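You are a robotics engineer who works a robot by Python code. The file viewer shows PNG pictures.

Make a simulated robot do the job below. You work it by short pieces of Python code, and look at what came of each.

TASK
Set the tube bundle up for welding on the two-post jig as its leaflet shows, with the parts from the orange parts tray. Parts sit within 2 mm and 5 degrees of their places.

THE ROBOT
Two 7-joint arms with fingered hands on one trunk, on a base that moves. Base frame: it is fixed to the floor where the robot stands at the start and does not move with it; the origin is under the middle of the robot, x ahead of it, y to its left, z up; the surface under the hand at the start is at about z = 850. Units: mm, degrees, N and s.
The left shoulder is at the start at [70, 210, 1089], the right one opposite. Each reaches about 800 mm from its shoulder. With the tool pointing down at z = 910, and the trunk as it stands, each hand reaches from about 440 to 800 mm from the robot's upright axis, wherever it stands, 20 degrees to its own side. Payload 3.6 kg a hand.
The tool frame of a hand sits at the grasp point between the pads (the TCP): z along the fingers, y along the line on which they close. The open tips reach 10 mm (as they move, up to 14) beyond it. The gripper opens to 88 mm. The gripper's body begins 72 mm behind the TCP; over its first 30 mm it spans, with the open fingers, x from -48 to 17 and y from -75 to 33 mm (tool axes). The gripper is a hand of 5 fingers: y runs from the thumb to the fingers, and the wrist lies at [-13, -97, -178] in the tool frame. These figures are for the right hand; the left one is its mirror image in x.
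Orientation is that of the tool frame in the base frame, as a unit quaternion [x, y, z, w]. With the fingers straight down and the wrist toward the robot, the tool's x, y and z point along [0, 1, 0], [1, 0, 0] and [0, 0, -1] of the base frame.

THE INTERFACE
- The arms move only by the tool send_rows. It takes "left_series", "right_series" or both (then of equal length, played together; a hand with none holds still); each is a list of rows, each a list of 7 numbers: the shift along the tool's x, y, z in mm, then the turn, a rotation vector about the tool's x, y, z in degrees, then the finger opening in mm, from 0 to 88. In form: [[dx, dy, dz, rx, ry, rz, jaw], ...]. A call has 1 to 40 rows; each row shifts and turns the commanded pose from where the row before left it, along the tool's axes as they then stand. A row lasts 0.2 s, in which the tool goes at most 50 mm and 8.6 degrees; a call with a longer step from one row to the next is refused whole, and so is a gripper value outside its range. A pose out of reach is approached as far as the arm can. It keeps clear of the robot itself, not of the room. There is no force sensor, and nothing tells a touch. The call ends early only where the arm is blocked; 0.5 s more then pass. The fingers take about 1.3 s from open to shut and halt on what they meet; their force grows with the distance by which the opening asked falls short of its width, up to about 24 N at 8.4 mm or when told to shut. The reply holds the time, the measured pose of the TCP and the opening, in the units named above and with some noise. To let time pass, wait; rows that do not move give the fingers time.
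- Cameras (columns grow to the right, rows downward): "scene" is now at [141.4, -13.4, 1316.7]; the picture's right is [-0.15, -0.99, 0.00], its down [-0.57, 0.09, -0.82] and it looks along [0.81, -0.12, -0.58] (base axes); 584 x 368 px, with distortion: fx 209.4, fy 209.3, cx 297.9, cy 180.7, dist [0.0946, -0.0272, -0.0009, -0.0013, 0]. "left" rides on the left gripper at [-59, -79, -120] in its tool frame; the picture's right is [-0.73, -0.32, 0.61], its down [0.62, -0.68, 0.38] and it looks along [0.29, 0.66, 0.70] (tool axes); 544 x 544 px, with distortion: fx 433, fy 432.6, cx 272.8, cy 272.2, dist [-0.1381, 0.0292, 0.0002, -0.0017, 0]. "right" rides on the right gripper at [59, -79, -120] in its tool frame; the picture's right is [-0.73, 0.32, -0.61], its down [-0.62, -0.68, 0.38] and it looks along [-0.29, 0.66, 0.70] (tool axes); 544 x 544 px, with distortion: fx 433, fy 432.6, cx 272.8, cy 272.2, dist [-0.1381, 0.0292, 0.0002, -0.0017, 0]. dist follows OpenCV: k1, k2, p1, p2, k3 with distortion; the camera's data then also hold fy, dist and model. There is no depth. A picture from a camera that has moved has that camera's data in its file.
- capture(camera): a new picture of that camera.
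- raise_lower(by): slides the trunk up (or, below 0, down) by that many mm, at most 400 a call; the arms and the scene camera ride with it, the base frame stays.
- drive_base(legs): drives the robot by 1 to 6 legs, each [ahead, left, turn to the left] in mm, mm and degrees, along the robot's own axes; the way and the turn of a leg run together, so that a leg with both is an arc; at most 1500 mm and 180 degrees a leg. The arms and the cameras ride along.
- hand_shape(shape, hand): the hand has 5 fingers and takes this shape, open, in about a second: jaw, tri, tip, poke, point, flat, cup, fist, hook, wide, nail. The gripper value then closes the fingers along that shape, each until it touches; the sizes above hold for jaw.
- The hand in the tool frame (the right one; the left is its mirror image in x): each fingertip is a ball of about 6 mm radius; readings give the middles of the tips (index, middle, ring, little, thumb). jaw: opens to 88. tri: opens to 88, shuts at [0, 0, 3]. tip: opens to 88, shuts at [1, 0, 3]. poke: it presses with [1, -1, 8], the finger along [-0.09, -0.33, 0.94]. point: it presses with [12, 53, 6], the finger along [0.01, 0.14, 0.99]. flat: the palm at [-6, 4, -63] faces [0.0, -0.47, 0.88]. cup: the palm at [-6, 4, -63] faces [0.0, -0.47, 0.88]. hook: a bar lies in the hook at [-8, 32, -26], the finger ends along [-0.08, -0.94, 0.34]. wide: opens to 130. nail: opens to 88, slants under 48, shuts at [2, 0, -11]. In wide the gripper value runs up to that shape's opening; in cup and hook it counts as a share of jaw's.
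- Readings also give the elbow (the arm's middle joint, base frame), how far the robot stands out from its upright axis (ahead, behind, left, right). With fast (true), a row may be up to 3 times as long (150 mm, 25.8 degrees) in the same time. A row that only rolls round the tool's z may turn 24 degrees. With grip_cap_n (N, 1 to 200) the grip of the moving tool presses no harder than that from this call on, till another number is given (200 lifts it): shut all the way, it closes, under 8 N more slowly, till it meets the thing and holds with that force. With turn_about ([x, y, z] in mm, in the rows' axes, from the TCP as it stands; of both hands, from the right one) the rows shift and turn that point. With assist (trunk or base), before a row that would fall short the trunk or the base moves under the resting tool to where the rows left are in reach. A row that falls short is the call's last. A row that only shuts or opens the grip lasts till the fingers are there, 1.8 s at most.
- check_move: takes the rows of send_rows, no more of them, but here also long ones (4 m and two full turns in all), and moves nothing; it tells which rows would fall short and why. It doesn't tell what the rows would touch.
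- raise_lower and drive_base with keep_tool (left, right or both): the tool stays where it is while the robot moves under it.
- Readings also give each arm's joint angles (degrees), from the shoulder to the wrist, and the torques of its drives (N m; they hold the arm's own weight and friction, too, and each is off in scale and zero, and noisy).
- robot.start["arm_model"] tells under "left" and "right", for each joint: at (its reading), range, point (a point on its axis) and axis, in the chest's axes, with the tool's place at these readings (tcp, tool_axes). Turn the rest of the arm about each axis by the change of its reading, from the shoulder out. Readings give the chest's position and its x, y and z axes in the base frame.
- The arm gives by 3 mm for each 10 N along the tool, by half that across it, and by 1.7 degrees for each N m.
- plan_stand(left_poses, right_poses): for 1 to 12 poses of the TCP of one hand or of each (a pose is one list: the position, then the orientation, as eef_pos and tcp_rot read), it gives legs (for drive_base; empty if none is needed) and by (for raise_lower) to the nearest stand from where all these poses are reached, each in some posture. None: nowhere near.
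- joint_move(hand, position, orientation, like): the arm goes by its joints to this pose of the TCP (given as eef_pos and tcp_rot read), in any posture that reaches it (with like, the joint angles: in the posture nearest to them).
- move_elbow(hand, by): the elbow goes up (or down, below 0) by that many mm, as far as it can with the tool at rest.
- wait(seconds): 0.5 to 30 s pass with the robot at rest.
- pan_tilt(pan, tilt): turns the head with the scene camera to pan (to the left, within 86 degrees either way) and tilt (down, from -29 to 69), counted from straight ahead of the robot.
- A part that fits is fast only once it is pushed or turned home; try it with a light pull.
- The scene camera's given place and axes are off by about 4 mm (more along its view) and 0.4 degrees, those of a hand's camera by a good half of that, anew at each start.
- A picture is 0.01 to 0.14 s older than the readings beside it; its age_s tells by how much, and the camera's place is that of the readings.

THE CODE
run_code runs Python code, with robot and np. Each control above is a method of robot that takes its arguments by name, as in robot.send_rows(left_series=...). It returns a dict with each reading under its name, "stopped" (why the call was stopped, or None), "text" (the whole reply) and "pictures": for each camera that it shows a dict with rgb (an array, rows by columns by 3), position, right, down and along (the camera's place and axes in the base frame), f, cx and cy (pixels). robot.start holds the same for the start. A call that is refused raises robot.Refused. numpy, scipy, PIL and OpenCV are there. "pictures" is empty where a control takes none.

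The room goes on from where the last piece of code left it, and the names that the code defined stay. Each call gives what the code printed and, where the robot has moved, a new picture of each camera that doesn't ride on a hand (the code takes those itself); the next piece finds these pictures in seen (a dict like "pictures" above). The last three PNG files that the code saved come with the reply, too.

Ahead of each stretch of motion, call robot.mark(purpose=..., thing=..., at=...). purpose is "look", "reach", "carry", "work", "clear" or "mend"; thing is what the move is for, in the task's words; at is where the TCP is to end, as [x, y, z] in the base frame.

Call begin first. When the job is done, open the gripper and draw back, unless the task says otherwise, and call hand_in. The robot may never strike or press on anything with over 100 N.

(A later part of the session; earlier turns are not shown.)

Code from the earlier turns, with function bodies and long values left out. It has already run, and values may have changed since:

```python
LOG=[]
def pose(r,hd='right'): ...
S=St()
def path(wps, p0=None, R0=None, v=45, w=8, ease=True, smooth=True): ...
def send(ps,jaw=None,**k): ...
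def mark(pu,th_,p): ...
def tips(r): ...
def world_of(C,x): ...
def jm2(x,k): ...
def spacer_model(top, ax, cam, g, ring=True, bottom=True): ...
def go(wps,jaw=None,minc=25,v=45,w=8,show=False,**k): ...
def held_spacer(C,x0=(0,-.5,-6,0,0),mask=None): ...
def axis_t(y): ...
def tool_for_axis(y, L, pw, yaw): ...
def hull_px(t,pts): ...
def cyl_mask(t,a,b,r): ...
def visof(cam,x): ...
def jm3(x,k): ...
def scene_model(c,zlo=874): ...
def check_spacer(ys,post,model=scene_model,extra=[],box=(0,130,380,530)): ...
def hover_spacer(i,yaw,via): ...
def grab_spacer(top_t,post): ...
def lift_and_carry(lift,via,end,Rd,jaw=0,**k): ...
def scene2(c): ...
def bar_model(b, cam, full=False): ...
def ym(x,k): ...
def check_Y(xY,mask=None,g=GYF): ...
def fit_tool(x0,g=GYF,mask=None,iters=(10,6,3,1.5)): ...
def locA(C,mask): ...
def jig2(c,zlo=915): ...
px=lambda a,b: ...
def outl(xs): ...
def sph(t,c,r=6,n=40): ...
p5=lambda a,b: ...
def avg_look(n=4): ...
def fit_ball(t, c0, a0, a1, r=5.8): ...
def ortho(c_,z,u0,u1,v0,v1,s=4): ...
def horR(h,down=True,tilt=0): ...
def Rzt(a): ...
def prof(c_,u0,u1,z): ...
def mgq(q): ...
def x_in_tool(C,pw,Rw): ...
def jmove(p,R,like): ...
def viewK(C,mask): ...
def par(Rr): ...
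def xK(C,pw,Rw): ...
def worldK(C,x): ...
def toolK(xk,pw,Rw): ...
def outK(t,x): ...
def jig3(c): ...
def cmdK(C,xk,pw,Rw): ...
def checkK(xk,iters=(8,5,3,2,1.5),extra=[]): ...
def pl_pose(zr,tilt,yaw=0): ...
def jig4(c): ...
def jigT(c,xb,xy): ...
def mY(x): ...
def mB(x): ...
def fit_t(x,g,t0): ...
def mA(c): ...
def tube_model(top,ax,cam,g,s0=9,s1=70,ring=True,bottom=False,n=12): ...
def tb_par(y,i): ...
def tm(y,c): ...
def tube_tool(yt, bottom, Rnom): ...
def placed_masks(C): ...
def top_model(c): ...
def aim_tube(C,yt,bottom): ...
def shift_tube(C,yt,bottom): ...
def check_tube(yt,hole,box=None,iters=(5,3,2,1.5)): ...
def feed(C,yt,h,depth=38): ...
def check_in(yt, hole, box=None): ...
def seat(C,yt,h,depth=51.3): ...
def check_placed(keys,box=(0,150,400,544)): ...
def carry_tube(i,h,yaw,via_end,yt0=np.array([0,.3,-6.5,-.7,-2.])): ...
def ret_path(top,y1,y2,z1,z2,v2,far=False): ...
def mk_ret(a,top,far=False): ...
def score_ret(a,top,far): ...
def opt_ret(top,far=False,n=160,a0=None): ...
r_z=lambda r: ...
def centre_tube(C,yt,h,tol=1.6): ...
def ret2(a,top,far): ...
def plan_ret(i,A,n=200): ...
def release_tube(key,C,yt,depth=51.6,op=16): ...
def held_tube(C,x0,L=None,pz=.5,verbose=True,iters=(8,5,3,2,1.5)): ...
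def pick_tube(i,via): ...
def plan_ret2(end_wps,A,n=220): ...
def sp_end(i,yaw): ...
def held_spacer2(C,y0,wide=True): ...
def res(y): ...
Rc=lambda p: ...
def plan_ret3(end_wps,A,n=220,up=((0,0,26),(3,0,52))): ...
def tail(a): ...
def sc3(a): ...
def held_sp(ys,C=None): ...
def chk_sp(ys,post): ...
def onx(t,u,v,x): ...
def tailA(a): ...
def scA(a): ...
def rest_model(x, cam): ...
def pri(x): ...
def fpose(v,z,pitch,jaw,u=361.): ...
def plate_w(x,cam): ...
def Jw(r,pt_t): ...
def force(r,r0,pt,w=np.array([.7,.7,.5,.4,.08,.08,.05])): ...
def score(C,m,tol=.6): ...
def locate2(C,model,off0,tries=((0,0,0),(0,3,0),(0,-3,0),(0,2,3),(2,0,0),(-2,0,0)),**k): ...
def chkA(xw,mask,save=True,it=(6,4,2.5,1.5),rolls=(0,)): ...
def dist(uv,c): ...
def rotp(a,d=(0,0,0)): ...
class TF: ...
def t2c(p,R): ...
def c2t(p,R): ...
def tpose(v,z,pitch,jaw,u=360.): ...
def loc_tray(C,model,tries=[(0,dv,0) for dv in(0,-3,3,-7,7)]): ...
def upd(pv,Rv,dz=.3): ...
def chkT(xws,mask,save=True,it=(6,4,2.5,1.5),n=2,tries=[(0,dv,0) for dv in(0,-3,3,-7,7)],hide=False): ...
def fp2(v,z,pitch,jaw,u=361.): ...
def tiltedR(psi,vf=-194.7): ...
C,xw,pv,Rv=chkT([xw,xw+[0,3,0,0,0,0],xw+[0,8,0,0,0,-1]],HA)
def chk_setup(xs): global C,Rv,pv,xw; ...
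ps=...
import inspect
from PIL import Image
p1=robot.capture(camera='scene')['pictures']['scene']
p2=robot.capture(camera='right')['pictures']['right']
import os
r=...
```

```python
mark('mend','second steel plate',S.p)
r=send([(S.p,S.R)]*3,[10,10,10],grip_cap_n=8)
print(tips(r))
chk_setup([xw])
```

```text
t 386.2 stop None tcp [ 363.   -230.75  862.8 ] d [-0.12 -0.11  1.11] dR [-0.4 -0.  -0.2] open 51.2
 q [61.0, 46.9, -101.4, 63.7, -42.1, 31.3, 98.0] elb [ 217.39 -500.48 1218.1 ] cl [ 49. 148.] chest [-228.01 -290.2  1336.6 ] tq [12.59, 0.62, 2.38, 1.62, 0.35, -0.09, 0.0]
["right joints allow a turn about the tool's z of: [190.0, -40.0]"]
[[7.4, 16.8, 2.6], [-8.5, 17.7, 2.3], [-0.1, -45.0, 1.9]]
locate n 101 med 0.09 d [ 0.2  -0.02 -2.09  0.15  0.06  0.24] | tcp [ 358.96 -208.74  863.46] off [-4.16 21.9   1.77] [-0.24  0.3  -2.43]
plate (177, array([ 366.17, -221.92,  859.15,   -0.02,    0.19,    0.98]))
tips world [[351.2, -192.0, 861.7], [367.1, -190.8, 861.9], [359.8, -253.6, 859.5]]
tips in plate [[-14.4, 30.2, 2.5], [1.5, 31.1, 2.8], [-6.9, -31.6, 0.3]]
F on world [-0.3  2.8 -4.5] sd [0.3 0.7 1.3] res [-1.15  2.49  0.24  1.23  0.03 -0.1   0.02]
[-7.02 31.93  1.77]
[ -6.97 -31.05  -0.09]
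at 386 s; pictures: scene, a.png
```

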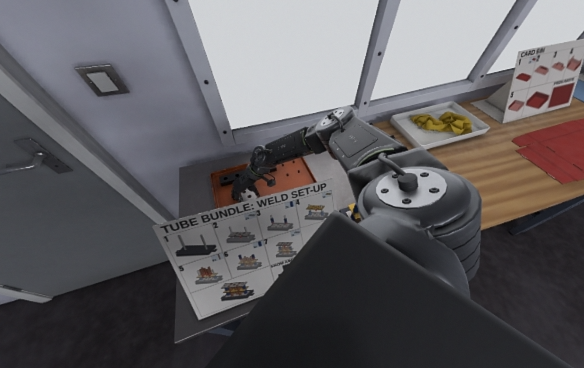

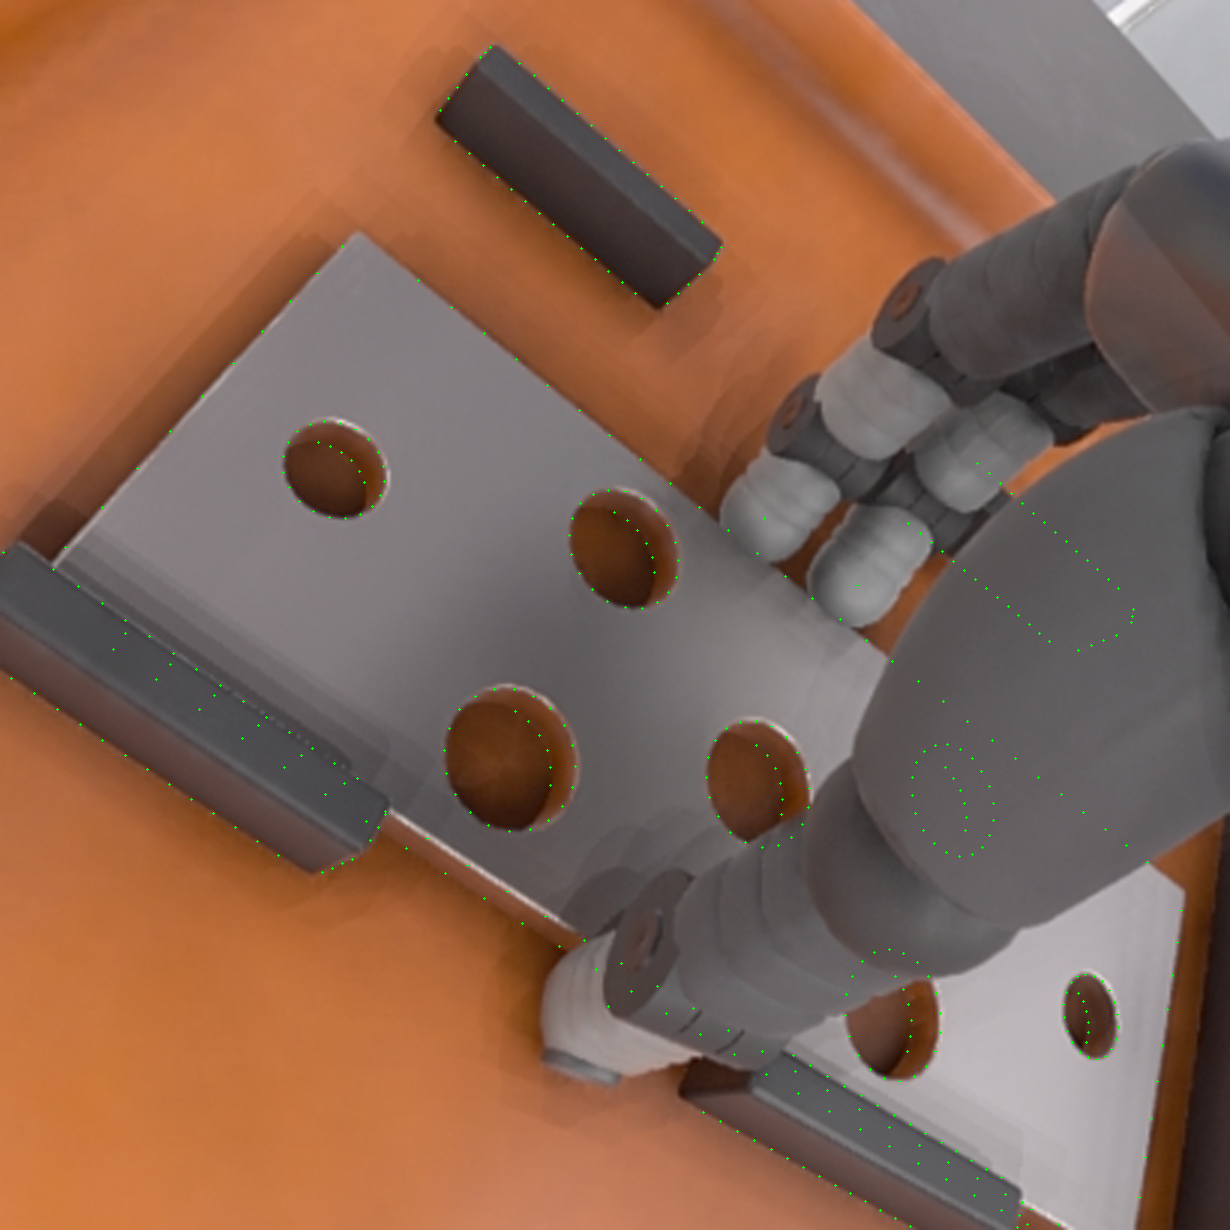

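```python
offN=pv-S.p; piv=np.array([360,-194.9,853.3])-offN; ax_=S.R[:,0].copy(); P0,R0_=S.p.copy(),S.R.copy()
r=send([rotp(3,np.array([0,0,.1])),rotp(6.5,np.array([0,0,.3])),rotp(9,np.array([0,0,.45]))],[10]*3,grip_cap_n=8)
print(tips(r))
chk_setup([tiltedR(0,-194.9),tiltedR(4,-194.9),tiltedR(7,-194.9)])
```

```text
t 387.5 stop None tcp [ 363.56 -228.86  865.9 ] d [0.54 0.03 1.74] dR [-0.1  0.2  0.2] open 42.8
 q [69.8, 43.5, -113.6, 65.5, -50.6, 29.7, 113.0] elb [ 230.87 -475.46 1240.5 ] cl [ 69. 143.] chest [-226.   -287.05 1334.8 ] tq [12.87, 1.79, 1.72, -0.2, -0.18, 0.15, -0.06]
["right joints allow a turn about the tool's z of: [20.0, -40.0]"]
[[7.8, 15.9, 3.4], [-8.2, 16.2, 2.6], [-0.2, -33.5, 2.9]]
locate n 89 med 0.12 d [ 0.49 -1.06 -2.39 -0.36 -0.24 -0.21] | tcp [ 358.77 -204.45  866.23] off [-4.25 24.44  2.06] [-0.49 -0.08 -2.04]
plate (201, array([ 366.46, -219.45,  860.  ,   -0.72,   -0.14,    1.32]))
tips world [[350.6, -189.2, 861.0], [366.6, -188.5, 861.8], [359.8, -238.0, 867.2]]
tips in plate [[-15.2, 30.6, 1.4], [0.8, 31.0, 2.2], [-7.1, -18.5, 7.0]]
F on world [ 0.6 -1.9 -3.8] sd [0.3 0.6 1.4] res [-0.37  0.77  0.58  0.73 -0.09 -0.03  0.03]
[-7.36 33.15  1.16]
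[ -7.26 -29.4    8.7 ]
at 388 s; pictures: scene, a.png
```

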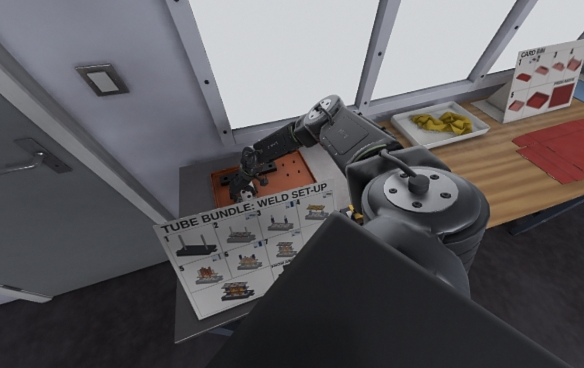

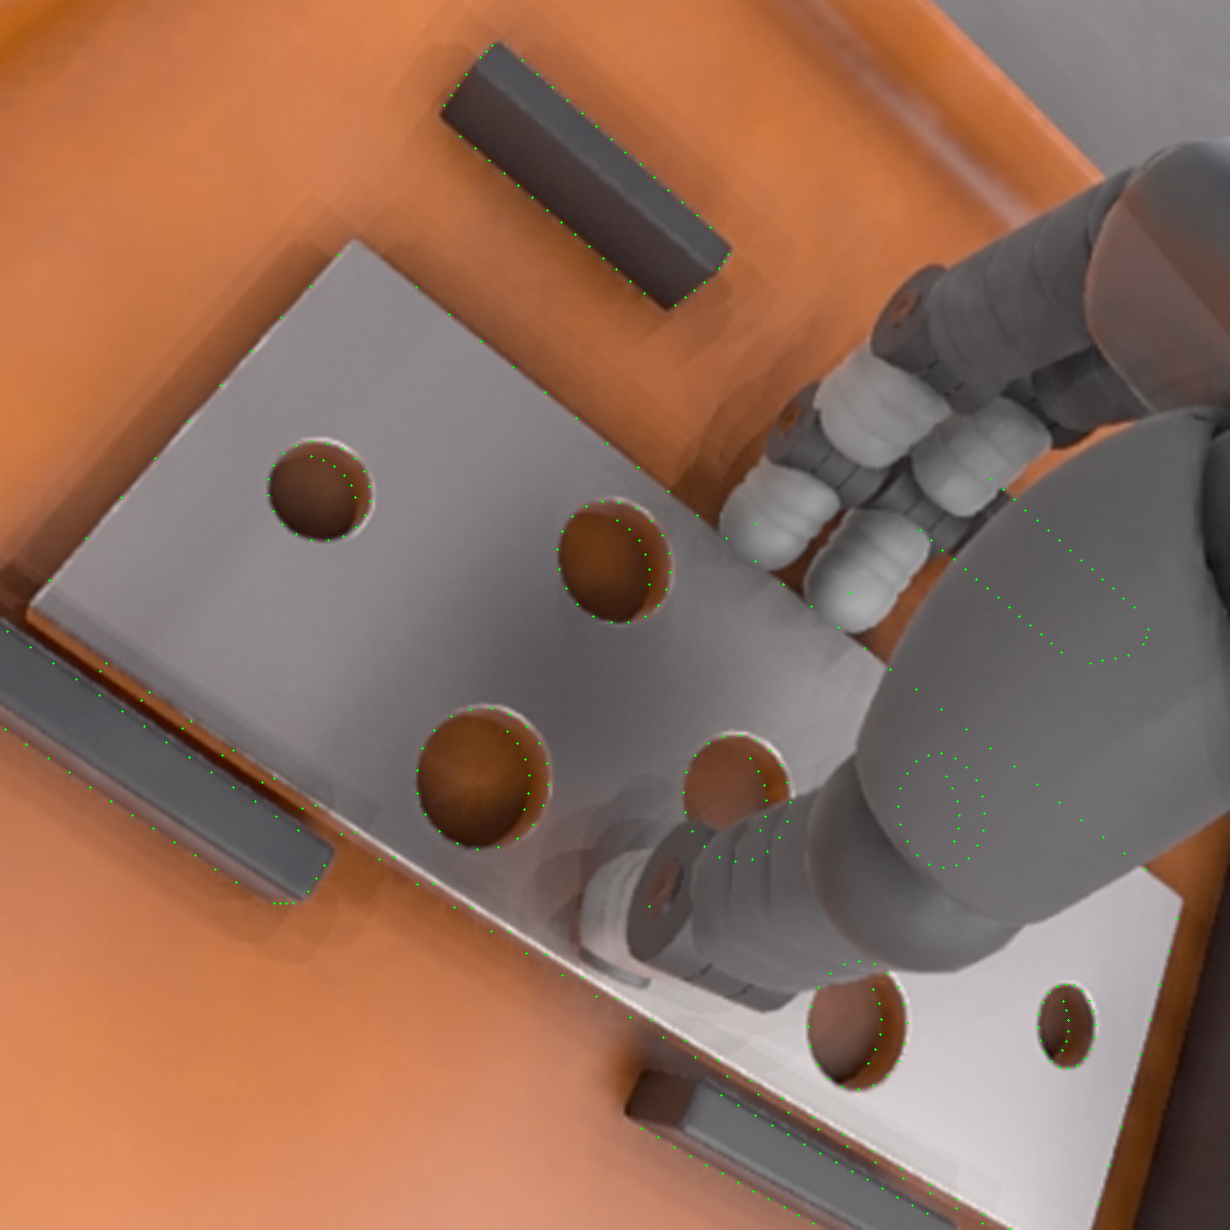

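```python
for i in list(range(144,len(LOG))):
    p,R,r=LOG[i];pm,Rm=pose(r)
    print(i,r['t'],'pitch %.1f'%np.degrees(np.arcsin(-R[2,1])),'d',(pm-p).round(1),r['right_joint angles'],r['chest position'][2],r["right joints allow a turn about the tool's z of"])
for k,j in enumerate(robot.start['arm_model']['right']['joints'] if 'joints' in robot.start['arm_model']['right'] else []):print(j)
print(robot.start['arm_model']['right'] if 'joints' not in robot.start['arm_model']['right'] else '')
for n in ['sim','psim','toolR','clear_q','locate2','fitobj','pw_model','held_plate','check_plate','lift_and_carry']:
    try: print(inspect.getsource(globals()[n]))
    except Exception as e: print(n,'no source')
```

```text
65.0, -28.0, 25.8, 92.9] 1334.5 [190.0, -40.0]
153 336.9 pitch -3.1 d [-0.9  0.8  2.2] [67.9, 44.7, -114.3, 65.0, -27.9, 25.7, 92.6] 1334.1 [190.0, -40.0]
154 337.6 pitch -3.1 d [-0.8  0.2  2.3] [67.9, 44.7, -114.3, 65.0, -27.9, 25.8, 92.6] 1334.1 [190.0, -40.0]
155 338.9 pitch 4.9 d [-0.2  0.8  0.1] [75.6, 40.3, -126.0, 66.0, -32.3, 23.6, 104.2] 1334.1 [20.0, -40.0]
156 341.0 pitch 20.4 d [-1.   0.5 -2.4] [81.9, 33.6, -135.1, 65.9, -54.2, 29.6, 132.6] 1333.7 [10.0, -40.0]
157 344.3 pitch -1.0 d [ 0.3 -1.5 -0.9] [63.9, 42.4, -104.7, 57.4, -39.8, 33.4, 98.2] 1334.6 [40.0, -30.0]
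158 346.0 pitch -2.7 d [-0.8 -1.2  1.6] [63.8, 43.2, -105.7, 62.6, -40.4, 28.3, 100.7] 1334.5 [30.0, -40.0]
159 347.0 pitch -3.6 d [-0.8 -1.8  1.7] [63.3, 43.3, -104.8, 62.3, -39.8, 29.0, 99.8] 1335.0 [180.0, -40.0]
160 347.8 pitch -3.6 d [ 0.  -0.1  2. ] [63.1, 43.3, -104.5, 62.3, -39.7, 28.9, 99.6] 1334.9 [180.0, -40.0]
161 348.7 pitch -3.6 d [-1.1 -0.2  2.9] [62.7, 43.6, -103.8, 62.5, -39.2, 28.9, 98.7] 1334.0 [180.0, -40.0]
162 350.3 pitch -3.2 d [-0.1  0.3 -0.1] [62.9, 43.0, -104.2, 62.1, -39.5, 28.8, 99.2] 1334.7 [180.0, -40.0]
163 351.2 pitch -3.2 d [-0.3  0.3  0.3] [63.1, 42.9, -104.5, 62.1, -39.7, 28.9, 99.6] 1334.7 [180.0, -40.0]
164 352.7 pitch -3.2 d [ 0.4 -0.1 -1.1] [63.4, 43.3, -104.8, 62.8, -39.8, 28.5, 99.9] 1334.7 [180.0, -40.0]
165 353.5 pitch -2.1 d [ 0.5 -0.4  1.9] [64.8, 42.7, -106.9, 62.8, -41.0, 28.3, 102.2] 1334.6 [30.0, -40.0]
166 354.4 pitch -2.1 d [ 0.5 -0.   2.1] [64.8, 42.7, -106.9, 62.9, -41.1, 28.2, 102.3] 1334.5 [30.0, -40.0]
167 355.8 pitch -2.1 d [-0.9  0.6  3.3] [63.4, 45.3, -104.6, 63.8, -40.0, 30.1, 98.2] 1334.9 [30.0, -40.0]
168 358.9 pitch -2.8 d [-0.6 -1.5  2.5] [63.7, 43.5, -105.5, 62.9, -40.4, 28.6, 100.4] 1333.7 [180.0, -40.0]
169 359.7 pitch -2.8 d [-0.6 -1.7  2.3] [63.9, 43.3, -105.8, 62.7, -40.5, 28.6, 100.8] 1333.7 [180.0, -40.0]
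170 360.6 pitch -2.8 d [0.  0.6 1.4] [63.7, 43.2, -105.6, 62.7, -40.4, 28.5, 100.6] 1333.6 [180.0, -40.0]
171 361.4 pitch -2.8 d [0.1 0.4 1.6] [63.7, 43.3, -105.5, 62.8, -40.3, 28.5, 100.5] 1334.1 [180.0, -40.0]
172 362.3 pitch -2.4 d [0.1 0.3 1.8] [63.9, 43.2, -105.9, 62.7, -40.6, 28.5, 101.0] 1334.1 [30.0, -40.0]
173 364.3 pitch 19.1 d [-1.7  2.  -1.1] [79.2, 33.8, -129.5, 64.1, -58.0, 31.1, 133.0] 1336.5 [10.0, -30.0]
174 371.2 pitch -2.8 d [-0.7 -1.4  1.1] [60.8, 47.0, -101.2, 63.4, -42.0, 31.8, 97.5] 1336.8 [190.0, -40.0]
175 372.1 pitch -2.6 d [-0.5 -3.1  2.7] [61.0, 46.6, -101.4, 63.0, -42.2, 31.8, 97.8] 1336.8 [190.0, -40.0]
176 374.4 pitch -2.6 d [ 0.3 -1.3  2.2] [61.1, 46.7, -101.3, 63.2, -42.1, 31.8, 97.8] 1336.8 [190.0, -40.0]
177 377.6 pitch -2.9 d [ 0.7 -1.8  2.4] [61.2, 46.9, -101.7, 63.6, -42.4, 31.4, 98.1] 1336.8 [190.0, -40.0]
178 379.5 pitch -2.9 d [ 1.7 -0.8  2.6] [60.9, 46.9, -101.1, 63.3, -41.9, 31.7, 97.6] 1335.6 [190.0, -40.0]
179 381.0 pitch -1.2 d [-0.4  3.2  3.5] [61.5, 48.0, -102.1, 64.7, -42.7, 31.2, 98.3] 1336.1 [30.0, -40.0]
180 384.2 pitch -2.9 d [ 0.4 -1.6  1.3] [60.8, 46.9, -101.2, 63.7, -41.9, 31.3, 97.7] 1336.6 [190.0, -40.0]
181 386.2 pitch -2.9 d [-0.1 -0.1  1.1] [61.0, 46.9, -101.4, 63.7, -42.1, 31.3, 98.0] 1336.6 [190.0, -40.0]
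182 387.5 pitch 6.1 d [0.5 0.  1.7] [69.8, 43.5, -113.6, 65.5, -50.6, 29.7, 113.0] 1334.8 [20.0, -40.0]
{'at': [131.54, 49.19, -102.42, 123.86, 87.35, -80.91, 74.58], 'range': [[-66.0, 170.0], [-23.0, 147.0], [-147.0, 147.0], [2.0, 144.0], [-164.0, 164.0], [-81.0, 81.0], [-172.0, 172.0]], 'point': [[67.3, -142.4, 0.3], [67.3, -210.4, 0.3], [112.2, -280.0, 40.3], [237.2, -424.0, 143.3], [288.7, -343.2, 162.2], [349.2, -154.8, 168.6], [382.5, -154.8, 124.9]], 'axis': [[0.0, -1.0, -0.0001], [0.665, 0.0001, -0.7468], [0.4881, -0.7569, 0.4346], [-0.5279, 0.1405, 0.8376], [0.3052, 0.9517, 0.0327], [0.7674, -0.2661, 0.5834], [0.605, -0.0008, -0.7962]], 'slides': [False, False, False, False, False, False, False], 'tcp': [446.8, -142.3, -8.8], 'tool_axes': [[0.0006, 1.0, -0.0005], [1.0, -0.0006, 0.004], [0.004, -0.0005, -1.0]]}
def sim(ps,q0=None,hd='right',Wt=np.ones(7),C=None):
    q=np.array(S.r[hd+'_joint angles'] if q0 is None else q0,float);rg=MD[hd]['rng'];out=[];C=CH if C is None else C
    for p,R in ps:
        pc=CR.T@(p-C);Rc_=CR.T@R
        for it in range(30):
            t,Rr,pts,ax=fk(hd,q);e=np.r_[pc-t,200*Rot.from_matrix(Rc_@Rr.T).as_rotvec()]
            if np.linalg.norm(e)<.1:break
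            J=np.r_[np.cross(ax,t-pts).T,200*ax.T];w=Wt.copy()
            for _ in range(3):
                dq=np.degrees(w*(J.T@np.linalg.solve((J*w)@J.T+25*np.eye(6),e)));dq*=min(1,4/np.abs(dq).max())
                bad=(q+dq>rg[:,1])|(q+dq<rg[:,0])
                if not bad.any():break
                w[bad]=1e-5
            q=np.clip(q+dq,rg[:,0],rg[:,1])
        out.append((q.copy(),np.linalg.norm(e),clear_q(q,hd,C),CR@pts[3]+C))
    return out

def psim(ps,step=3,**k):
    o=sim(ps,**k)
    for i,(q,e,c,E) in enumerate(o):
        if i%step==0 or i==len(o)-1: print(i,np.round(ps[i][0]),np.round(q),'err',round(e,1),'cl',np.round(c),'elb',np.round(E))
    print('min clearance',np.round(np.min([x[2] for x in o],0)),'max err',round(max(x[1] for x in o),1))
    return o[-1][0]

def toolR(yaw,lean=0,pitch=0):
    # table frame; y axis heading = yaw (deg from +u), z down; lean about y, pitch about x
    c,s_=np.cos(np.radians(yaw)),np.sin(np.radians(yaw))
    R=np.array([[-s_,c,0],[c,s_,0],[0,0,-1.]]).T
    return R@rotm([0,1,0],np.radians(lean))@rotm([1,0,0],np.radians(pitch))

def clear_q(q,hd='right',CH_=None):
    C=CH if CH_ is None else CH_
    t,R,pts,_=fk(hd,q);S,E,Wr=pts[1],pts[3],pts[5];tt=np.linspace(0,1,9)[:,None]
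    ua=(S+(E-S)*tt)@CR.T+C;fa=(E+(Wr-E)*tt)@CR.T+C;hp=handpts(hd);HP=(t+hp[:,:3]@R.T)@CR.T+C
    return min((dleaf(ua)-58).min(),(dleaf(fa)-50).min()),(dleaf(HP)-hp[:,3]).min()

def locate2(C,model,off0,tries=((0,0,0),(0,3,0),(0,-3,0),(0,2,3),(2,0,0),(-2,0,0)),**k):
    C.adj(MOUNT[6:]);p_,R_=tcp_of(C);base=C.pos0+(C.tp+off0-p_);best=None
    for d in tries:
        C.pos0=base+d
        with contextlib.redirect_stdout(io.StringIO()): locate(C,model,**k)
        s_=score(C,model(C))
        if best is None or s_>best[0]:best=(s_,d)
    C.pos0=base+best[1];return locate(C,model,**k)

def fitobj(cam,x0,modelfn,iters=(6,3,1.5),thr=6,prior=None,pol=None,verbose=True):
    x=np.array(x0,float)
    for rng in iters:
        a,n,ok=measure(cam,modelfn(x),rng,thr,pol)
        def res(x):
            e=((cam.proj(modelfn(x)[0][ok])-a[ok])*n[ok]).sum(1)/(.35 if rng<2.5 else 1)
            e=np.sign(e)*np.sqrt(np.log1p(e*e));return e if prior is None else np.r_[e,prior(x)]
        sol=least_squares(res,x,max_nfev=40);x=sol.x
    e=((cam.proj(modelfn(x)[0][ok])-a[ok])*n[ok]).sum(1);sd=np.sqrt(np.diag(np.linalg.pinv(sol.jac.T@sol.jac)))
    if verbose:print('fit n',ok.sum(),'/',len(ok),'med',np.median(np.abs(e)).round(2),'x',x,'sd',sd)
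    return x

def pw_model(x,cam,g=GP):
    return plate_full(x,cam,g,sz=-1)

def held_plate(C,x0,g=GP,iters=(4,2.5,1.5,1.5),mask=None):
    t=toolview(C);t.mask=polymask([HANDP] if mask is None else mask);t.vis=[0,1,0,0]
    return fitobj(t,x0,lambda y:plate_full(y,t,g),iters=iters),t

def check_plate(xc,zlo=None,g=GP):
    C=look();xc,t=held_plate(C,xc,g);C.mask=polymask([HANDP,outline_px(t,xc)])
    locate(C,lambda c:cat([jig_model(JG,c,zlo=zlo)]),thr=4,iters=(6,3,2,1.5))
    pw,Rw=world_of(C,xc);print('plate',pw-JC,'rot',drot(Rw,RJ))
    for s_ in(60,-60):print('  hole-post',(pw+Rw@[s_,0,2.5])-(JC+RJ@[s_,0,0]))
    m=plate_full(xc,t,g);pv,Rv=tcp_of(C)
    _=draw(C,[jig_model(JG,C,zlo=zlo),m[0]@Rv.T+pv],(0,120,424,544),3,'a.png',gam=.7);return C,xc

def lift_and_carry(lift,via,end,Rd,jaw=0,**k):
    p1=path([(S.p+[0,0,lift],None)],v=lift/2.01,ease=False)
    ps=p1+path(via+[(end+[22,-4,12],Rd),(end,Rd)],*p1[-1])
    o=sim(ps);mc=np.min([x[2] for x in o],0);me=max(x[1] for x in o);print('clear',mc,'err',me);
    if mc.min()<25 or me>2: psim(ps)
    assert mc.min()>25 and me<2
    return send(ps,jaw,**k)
at 388 s; pictures: none, as the robot has not moved
```

```python
def nomtips(p,R,jaw):
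    pt,Rt=c2t(p,R);return pt+Rt@[-.4,-(jaw/2+6.8),2.5],pt+Rt@[0,jaw/2+5.7,3.4],pt+Rt@[0,17,3.4]
print(vars(TF))
print(nomtips(LOG[180][0],LOG[180][1],77))
r=robot.capture(camera='right');print(r['t'],tips(r),r['right_opening'])
S.r=r if 'right_joint torques' in r else S.r
chk_setup([tiltedR(0,-192.4)])
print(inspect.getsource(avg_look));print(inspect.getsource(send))
```

```text
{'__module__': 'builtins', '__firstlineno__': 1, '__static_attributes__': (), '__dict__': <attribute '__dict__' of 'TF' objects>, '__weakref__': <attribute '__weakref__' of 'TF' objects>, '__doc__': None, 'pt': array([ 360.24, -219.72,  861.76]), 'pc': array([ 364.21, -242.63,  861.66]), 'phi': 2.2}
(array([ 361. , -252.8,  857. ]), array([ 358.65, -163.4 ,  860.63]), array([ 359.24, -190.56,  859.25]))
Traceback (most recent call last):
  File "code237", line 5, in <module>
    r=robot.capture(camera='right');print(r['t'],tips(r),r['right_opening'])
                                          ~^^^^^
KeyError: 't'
at 388 s; pictures: none, as the robot has not moved
```

```python
chk_setup([tiltedR(0,-192.4)])
```

```text
locate n 90 med 0.1 d [ 0.59 -1.21 -2.4  -0.41 -0.28 -0.22] | tcp [ 358.76 -204.45  866.27] off [-4.25 24.44  2.11] [-0.56 -0.08 -2.05]
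plate (201, array([ 366.45, -219.47,  860.06,   -0.79,   -0.14,    1.31]))
tips world [[350.6, -189.2, 861.0], [366.6, -188.5, 861.8], [359.8, -238.0, 867.3]]
tips in plate [[-15.2, 30.6, 1.4], [0.8, 31.0, 2.2], [-7.1, -18.5, 7.0]]
F on world [ 0.6 -1.9 -3.8] sd [0.3 0.6 1.4] res [-0.37  0.77  0.58  0.73 -0.09 -0.03  0.03]
[-7.36 33.15  1.16]
[ -7.26 -29.4    8.7 ]
at 388 s; pictures: a.png
```

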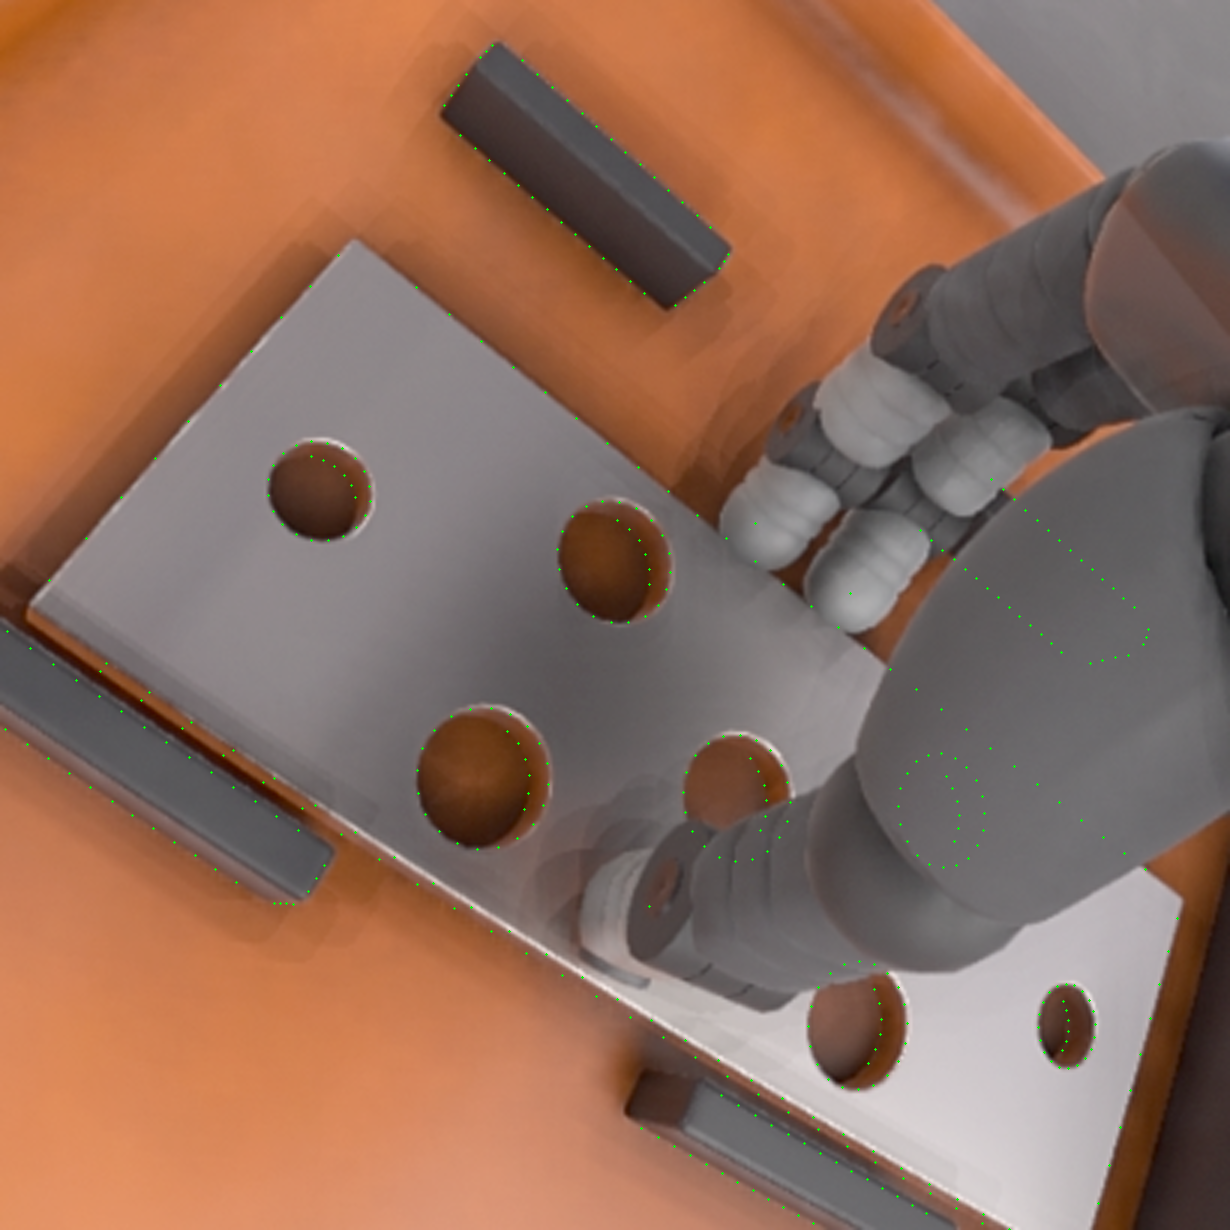

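```python
upd(pv,Rv,dz=.3)
A=tpose(-251,869.0,2.5,77,u=359.5);B=tpose(-256.8,862.5,-2.0,77,u=359.5);Cc=tpose(-256.3,856.9,-2.9,77,u=359.5);D=tpose(-250.4,856.7,-2.9,77,u=359.5)
up=(S.p+[0,0,3.5],S.R)
for x in (up,A,B,Cc,D):print([a.round(1) for a in nomtips(*x,77)])
mark('mend','second steel plate',D[0])
ps=[up]+path([A],*up,v=3,w=1.3,ease=False);n1=len(ps)
ps+=path([B,Cc],*A,v=4,w=2,ease=False)+path([D],*Cc,v=3,ease=False)
js=[50]+[77]*(len(ps)-1)
print(n1,len(ps))
r=send(ps,js,grip_cap_n=8);print(tips(r))
chk_setup([tiltedR(0,-192.4)])
```

```text
tray shift [  2.15 -22.94] phi 2.0531704981321055
[array([ 360.3, -249.7,  870.3]), array([ 357.7, -160.9,  859.9]), array([ 358.4, -187.9,  862.8])]
[array([ 359.5, -251. ,  869. ]), array([ 357.2, -161.7,  864.2]), array([ 357.7, -188.8,  865.4])]
[array([ 359.5, -256.8,  862.5]), array([ 357.1, -167.4,  864.7]), array([ 357.7, -194.5,  863.8])]
[array([ 359.5, -256.3,  856.9]), array([ 357.1, -166.9,  860.5]), array([ 357.7, -194.1,  859.2])]
[array([ 359.5, -250.4,  856.7]), array([ 357.1, -161. ,  860.3]), array([ 357.7, -188.2,  859. ])]
4 10
t 390.2 stop None tcp [ 362.66 -231.77  863.5 ] d [ 0.26 -2.01  2.31] dR [-0.6 -0.2 -0.2] open 76.5
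 q [60.9, 46.8, -101.5, 63.8, -42.0, 31.0, 98.0] elb [ 218.31 -499.7  1213.8 ] cl [ 49. 150.] chest [-225.62 -290.78 1335.5 ] tq [11.32, 0.85, 2.65, 1.35, 0.39, 0.07, -0.05]
["right joints allow a turn about the tool's z of: [190.0, -40.0]"]
[[8.5, 44.9, 2.6], [-6.5, 44.6, 2.8], [-0.4, -49.2, 1.1]]
locate n 100 med 0.08 d [ 0.49  2.13 -2.45  0.14 -0.03  0.39] | tcp [ 358.72 -208.01  862.51] off [-3.68 21.75  1.32] [-0.22  0.17 -2.38]
plate (192, array([ 366.41, -220.77,  859.19,    0.01,    0.16,    1.57]))
tips world [[349.5, -163.2, 862.0], [364.5, -163.2, 861.8], [359.9, -257.1, 859.1]]
tips in plate [[-15.3, 58.0, 2.8], [-0.3, 57.6, 2.6], [-7.5, -36.1, -0.1]]
F on world [-0.8  2.3 -4.7] sd [0.3 0.8 1.3] res [-2.    2.59  0.81  0.93  0.09 -0.04 -0.05]
[-7.14 31.61  0.77]
[ -7.85 -31.37  -1.07]
at 390 s; pictures: scene, a.png
```

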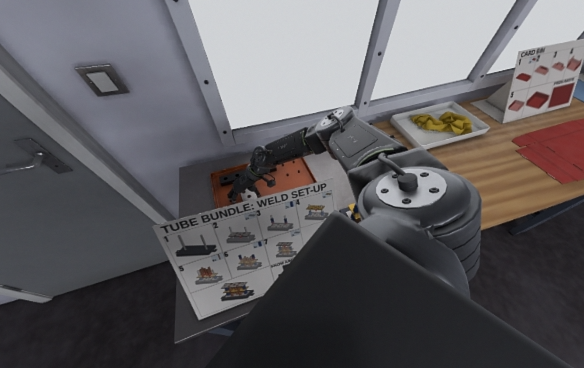

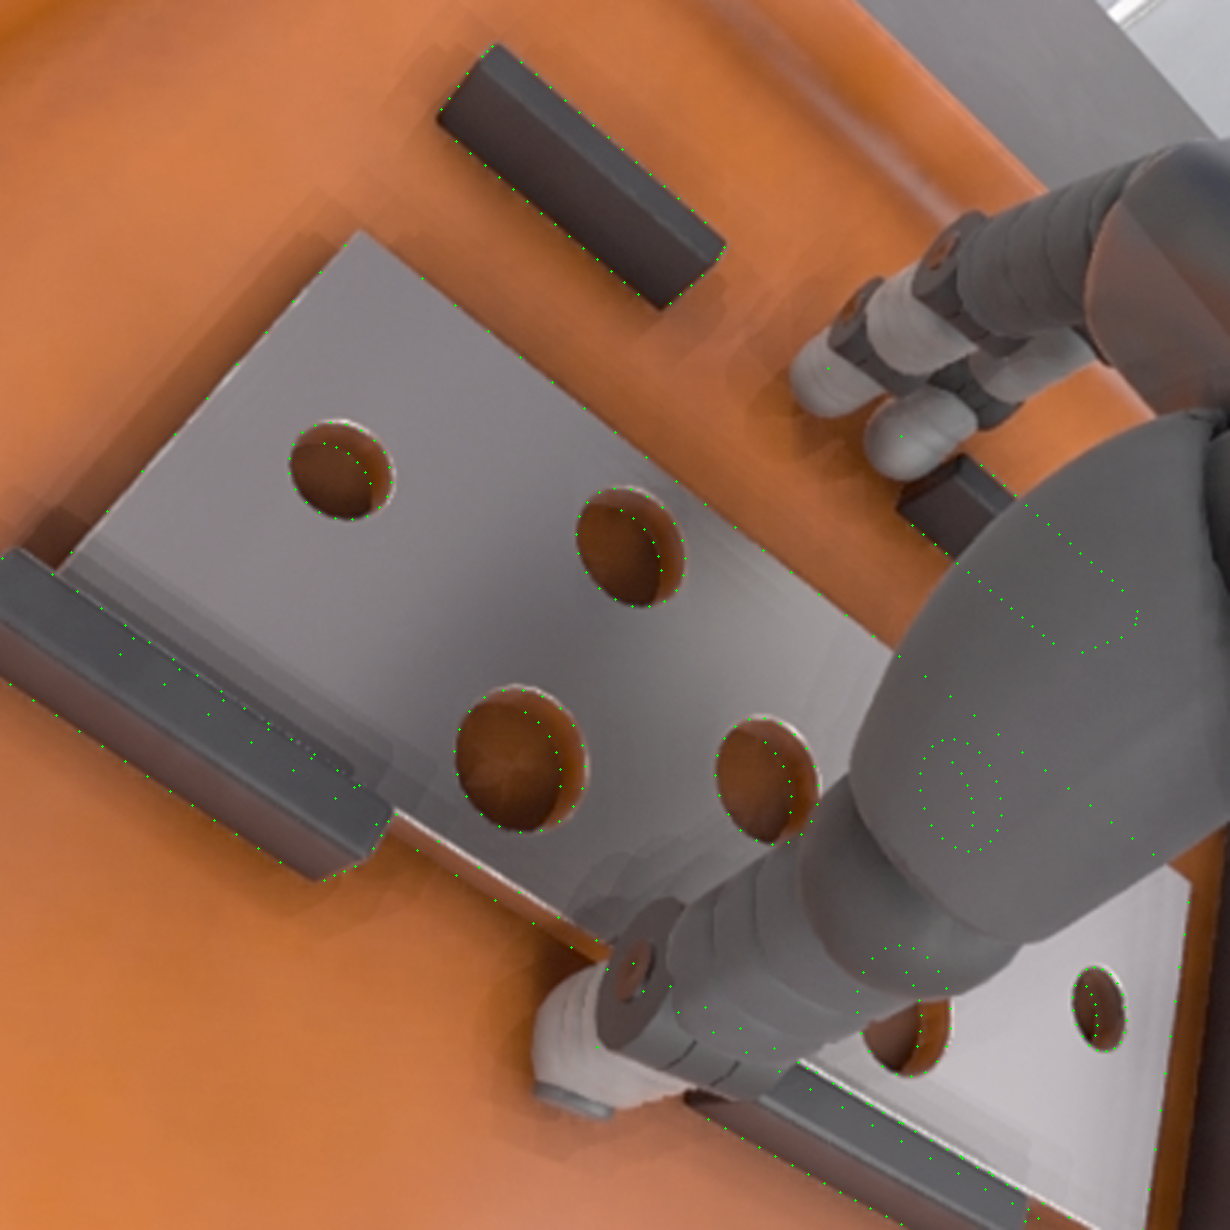

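```python
ps=[tpose(-252.5,860.3,-2.9,77,u=359.5),tpose(-252.0,860.5,-2.9,77,u=359.5),tpose(-251.7,860.3,-2.9,77,u=359.5),tpose(-251.7,856.8,-2.9,77,u=359.5),tpose(-249.0,856.7,-2.9,77,u=359.5)]
mark('mend','second steel plate',ps[-1][0])
r=send(ps,77,grip_cap_n=8);print(tips(r))
chk_setup([tiltedR(0,-192.4)])
```

```text
t 391.7 stop None tcp [ 362.11 -229.34  863.5 ] d [-0.24 -0.97  2.31] dR [-0.6 -0.1 -0.2] open 77.3
 q [61.2, 46.7, -101.8, 63.8, -42.2, 30.9, 98.5] elb [ 221.08 -499.68 1218.8 ] cl [ 48. 148.] chest [-228.16 -288.37 1335.5 ] tq [11.12, 1.77, 1.85, 0.96, -0.03, -0.05, -0.04]
["right joints allow a turn about the tool's z of: [190.0, -40.0]"]
[[8.5, 44.9, 2.6], [-6.5, 44.6, 2.8], [-1.1, -45.1, 2.8]]
locate n 100 med 0.19 d [ 0.4   2.75 -2.14  0.71  0.3   0.7 ] | tcp [ 358.73 -205.36  862.9 ] off [-3.62 23.    1.71] [ 0.38  0.44 -2.27]
plate (211, array([ 366.56, -216.88,  858.13,    0.68,    0.4 ,    0.53]))
tips world [[349.4, -160.5, 862.9], [364.4, -160.6, 862.6], [360.6, -250.2, 857.5]]
tips in plate [[-16.6, 56.5, 4.0], [-1.6, 56.4, 3.8], [-6.3, -33.3, -0.3]]
F on world [ 0.1  0.5 -6.3] sd [0.3 0.7 1.3] res [-1.39  2.34  0.78  1.38 -0.03 -0.09  0.03]
[-7.92 30.29  2.02]
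[ -7.37 -32.7    0.25]
at 392 s; pictures: scene, a.png
```

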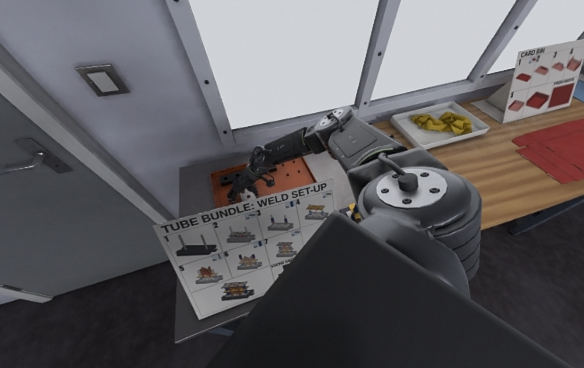

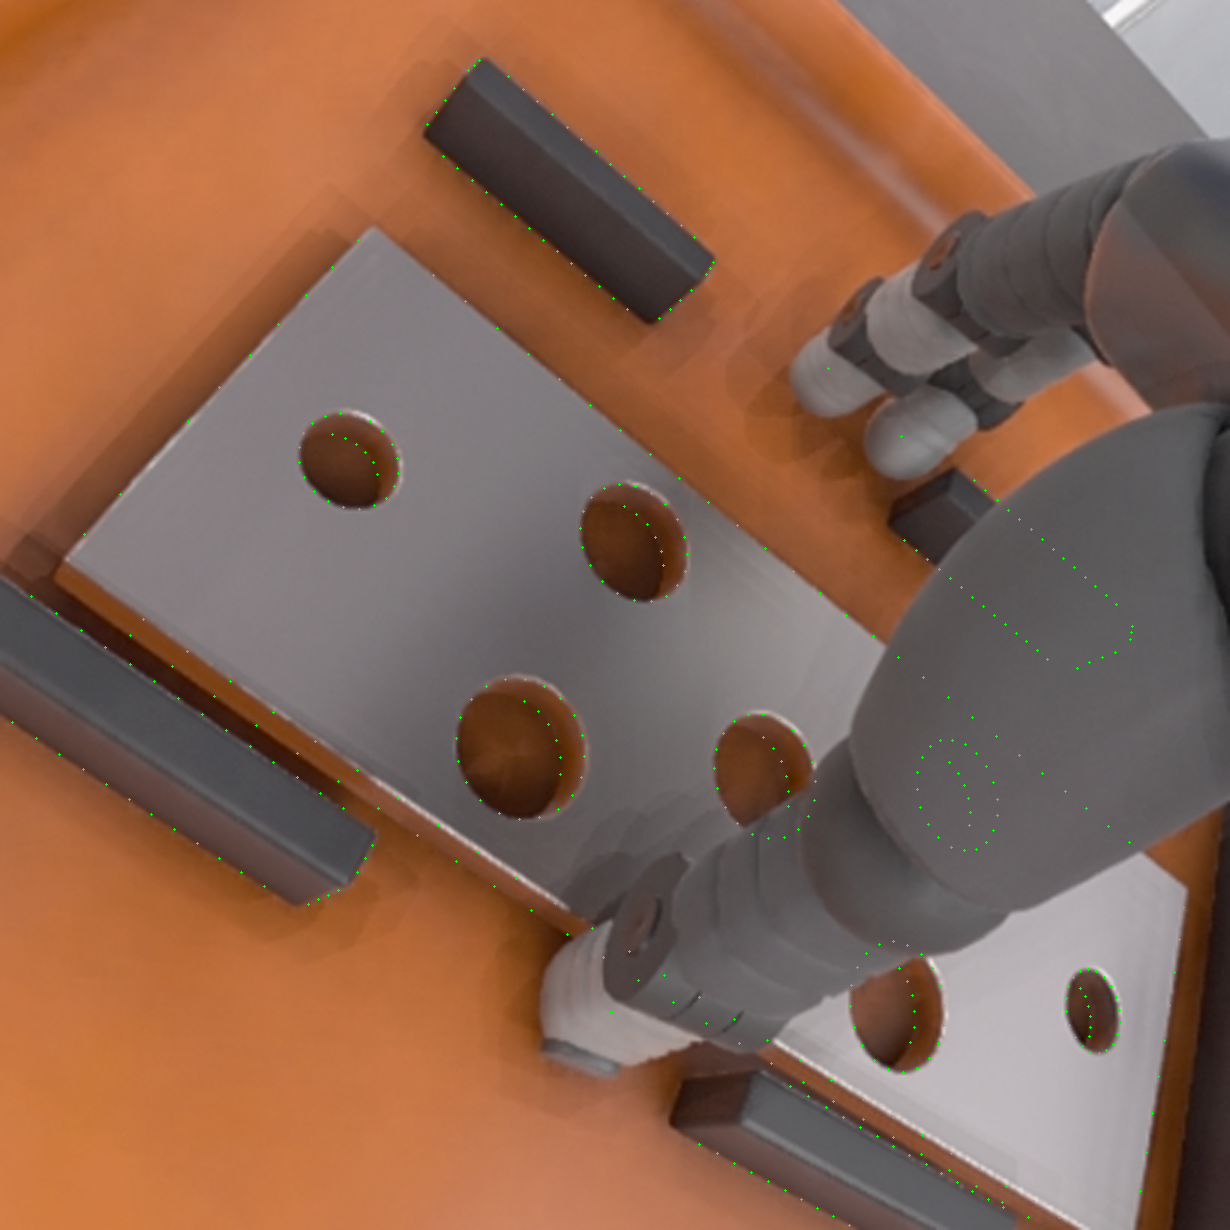

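```python
r=send([(S.p,S.R)]*3,[10,10,10],grip_cap_n=8)
print(tips(r))
chk_setup([tiltedR(0,-190)])
```

```text
t 393.9 stop None tcp [ 362.03 -229.27  863.6 ] d [-0.32 -0.91  2.41] dR [-0.4 -0.2 -0.2] open 52.1
 q [61.1, 46.7, -101.5, 63.9, -42.1, 30.9, 98.2] elb [ 221.08 -499.68 1218.8 ] cl [ 48. 148.] chest [-228.15 -288.51 1335.4 ] tq [10.26, 1.79, 1.86, 0.49, -0.01, 0.0, -0.14]
["right joints allow a turn about the tool's z of: [190.0, -40.0]"]
[[6.8, 18.0, 3.1], [-6.2, 18.4, 2.6], [-1.1, -45.1, 2.8]]
locate n 99 med 0.15 d [ 0.46  2.64 -2.15  0.71  0.29  0.65] | tcp [ 358.72 -205.27  863.  ] off [-3.63 23.1   1.81] [ 0.53  0.44 -2.24]
plate (205, array([ 366.6 , -217.21,  858.16,    0.65,    0.44,    0.73]))
tips world [[351.6, -187.2, 861.0], [364.6, -186.6, 861.5], [360.6, -250.1, 857.5]]
tips in plate [[-14.7, 30.2, 2.4], [-1.7, 30.6, 2.9], [-6.4, -32.8, -0.4]]
F on world [ 0.2  0.4 -7.1] sd [0.3 0.8 1.3] res [-1.9   2.29  1.04  1.02  0.04 -0.03 -0.06]
[-7.88 30.73  2.15]
[ -7.51 -32.24   0.18]
at 394 s; pictures: scene, a.png
```

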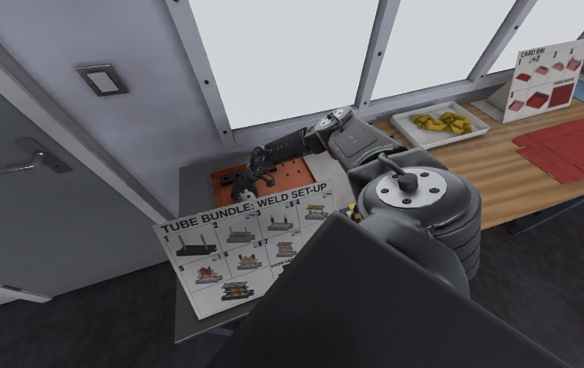

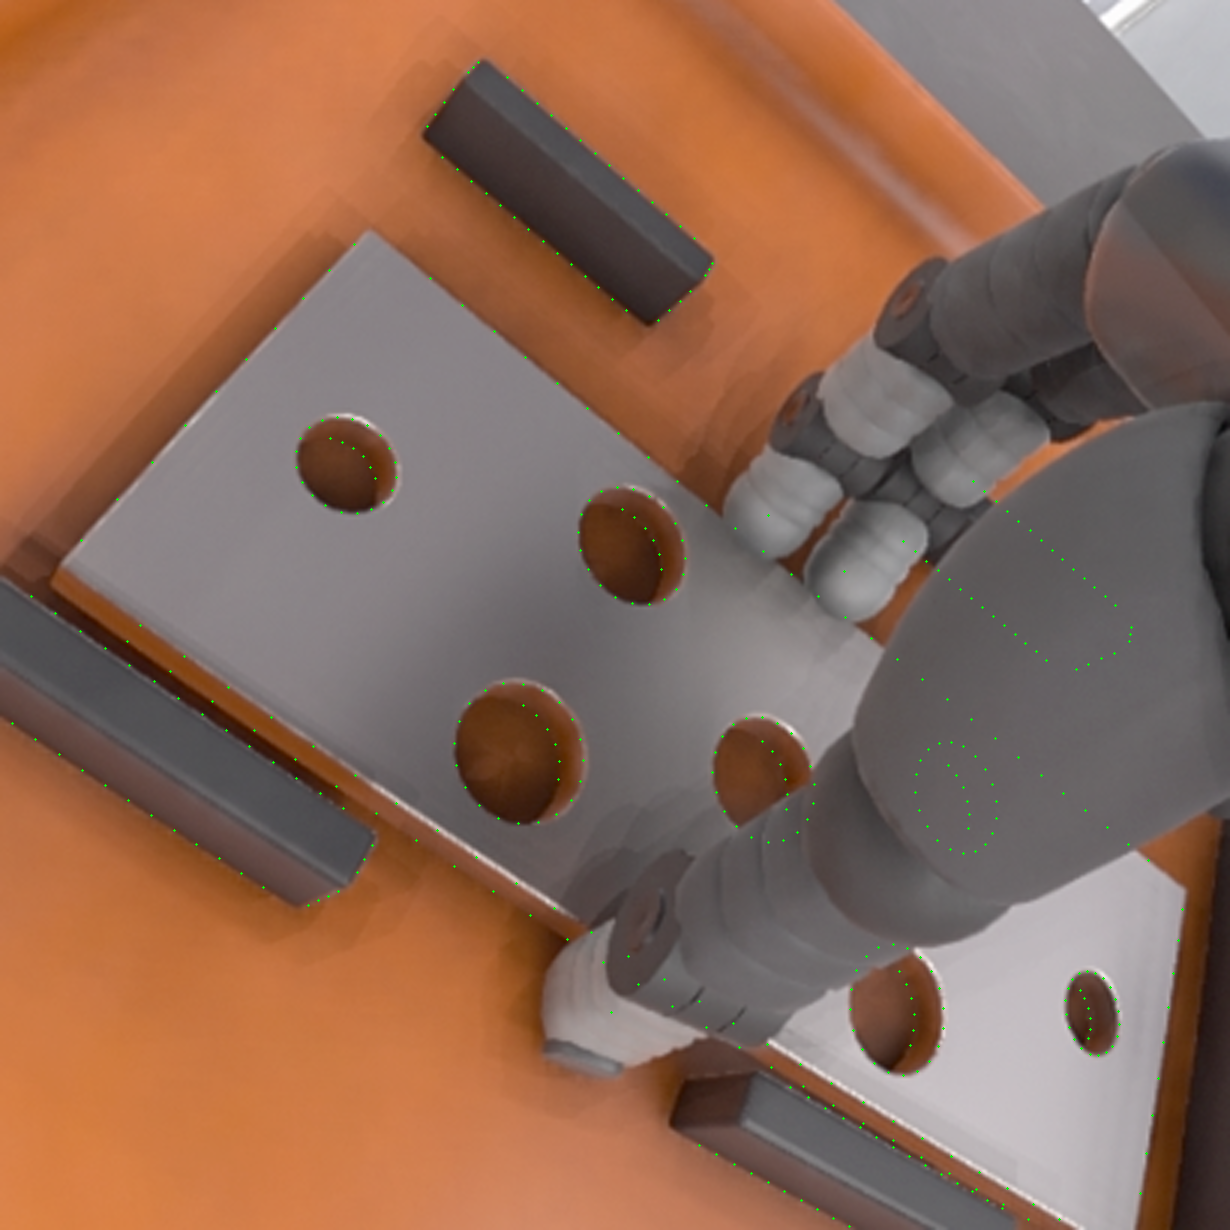

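```python
piv=S.p+S.R@[-.4,-45,2.5]; ax_=S.R[:,0].copy(); P0,R0_=S.p.copy(),S.R.copy()
r=send([rotp(1.3),rotp(2.5)],[10,10],grip_cap_n=8);print(tips(r))
chk_setup([tiltedR(0,-190)])
```

```text
t 394.8 stop None tcp [ 362.83 -227.72  862.4 ] d [0.48 0.48 3.17] dR [ 0.5  0.  -0.3] open 52.4
 q [62.7, 45.9, -104.0, 64.0, -43.7, 30.3, 101.4] elb [ 219.87 -492.76 1225.3 ] cl [ 51. 146.] chest [-228.34 -288.74 1335.5 ] tq [8.23, 1.19, 0.85, 1.03, -0.26, 0.22, -0.1]
["right joints allow a turn about the tool's z of: [30.0, -40.0]"]
[[6.5, 16.3, 3.0], [-7.6, 18.3, 1.4], [-1.1, -45.1, 2.8]]
locate n 97 med 0.18 d [ 1.22  1.16 -2.54  0.63  0.33  0.51] | tcp [ 358.48 -204.23  862.41] off [-3.87 23.96  3.18] [ 1.25  0.5  -2.46]
plate (205, array([ 366.54, -217.1 ,  858.36,    0.52,    0.33,    0.61]))
tips world [[351.7, -188.0, 859.9], [365.8, -185.8, 861.5], [360.2, -249.2, 858.3]]
tips in plate [[-14.5, 29.3, 1.2], [-0.4, 31.3, 2.8], [-6.7, -32.0, 0.2]]
F on world [ -0.8   0.1 -11.4] sd [0.3 0.7 1.3] res [-1.53  1.88  1.45  1.42 -0.08 -0.02 -0.04]
[-8.03 31.55  0.86]
[ -7.77 -31.46   0.7 ]
at 395 s; pictures: scene, a.png
```

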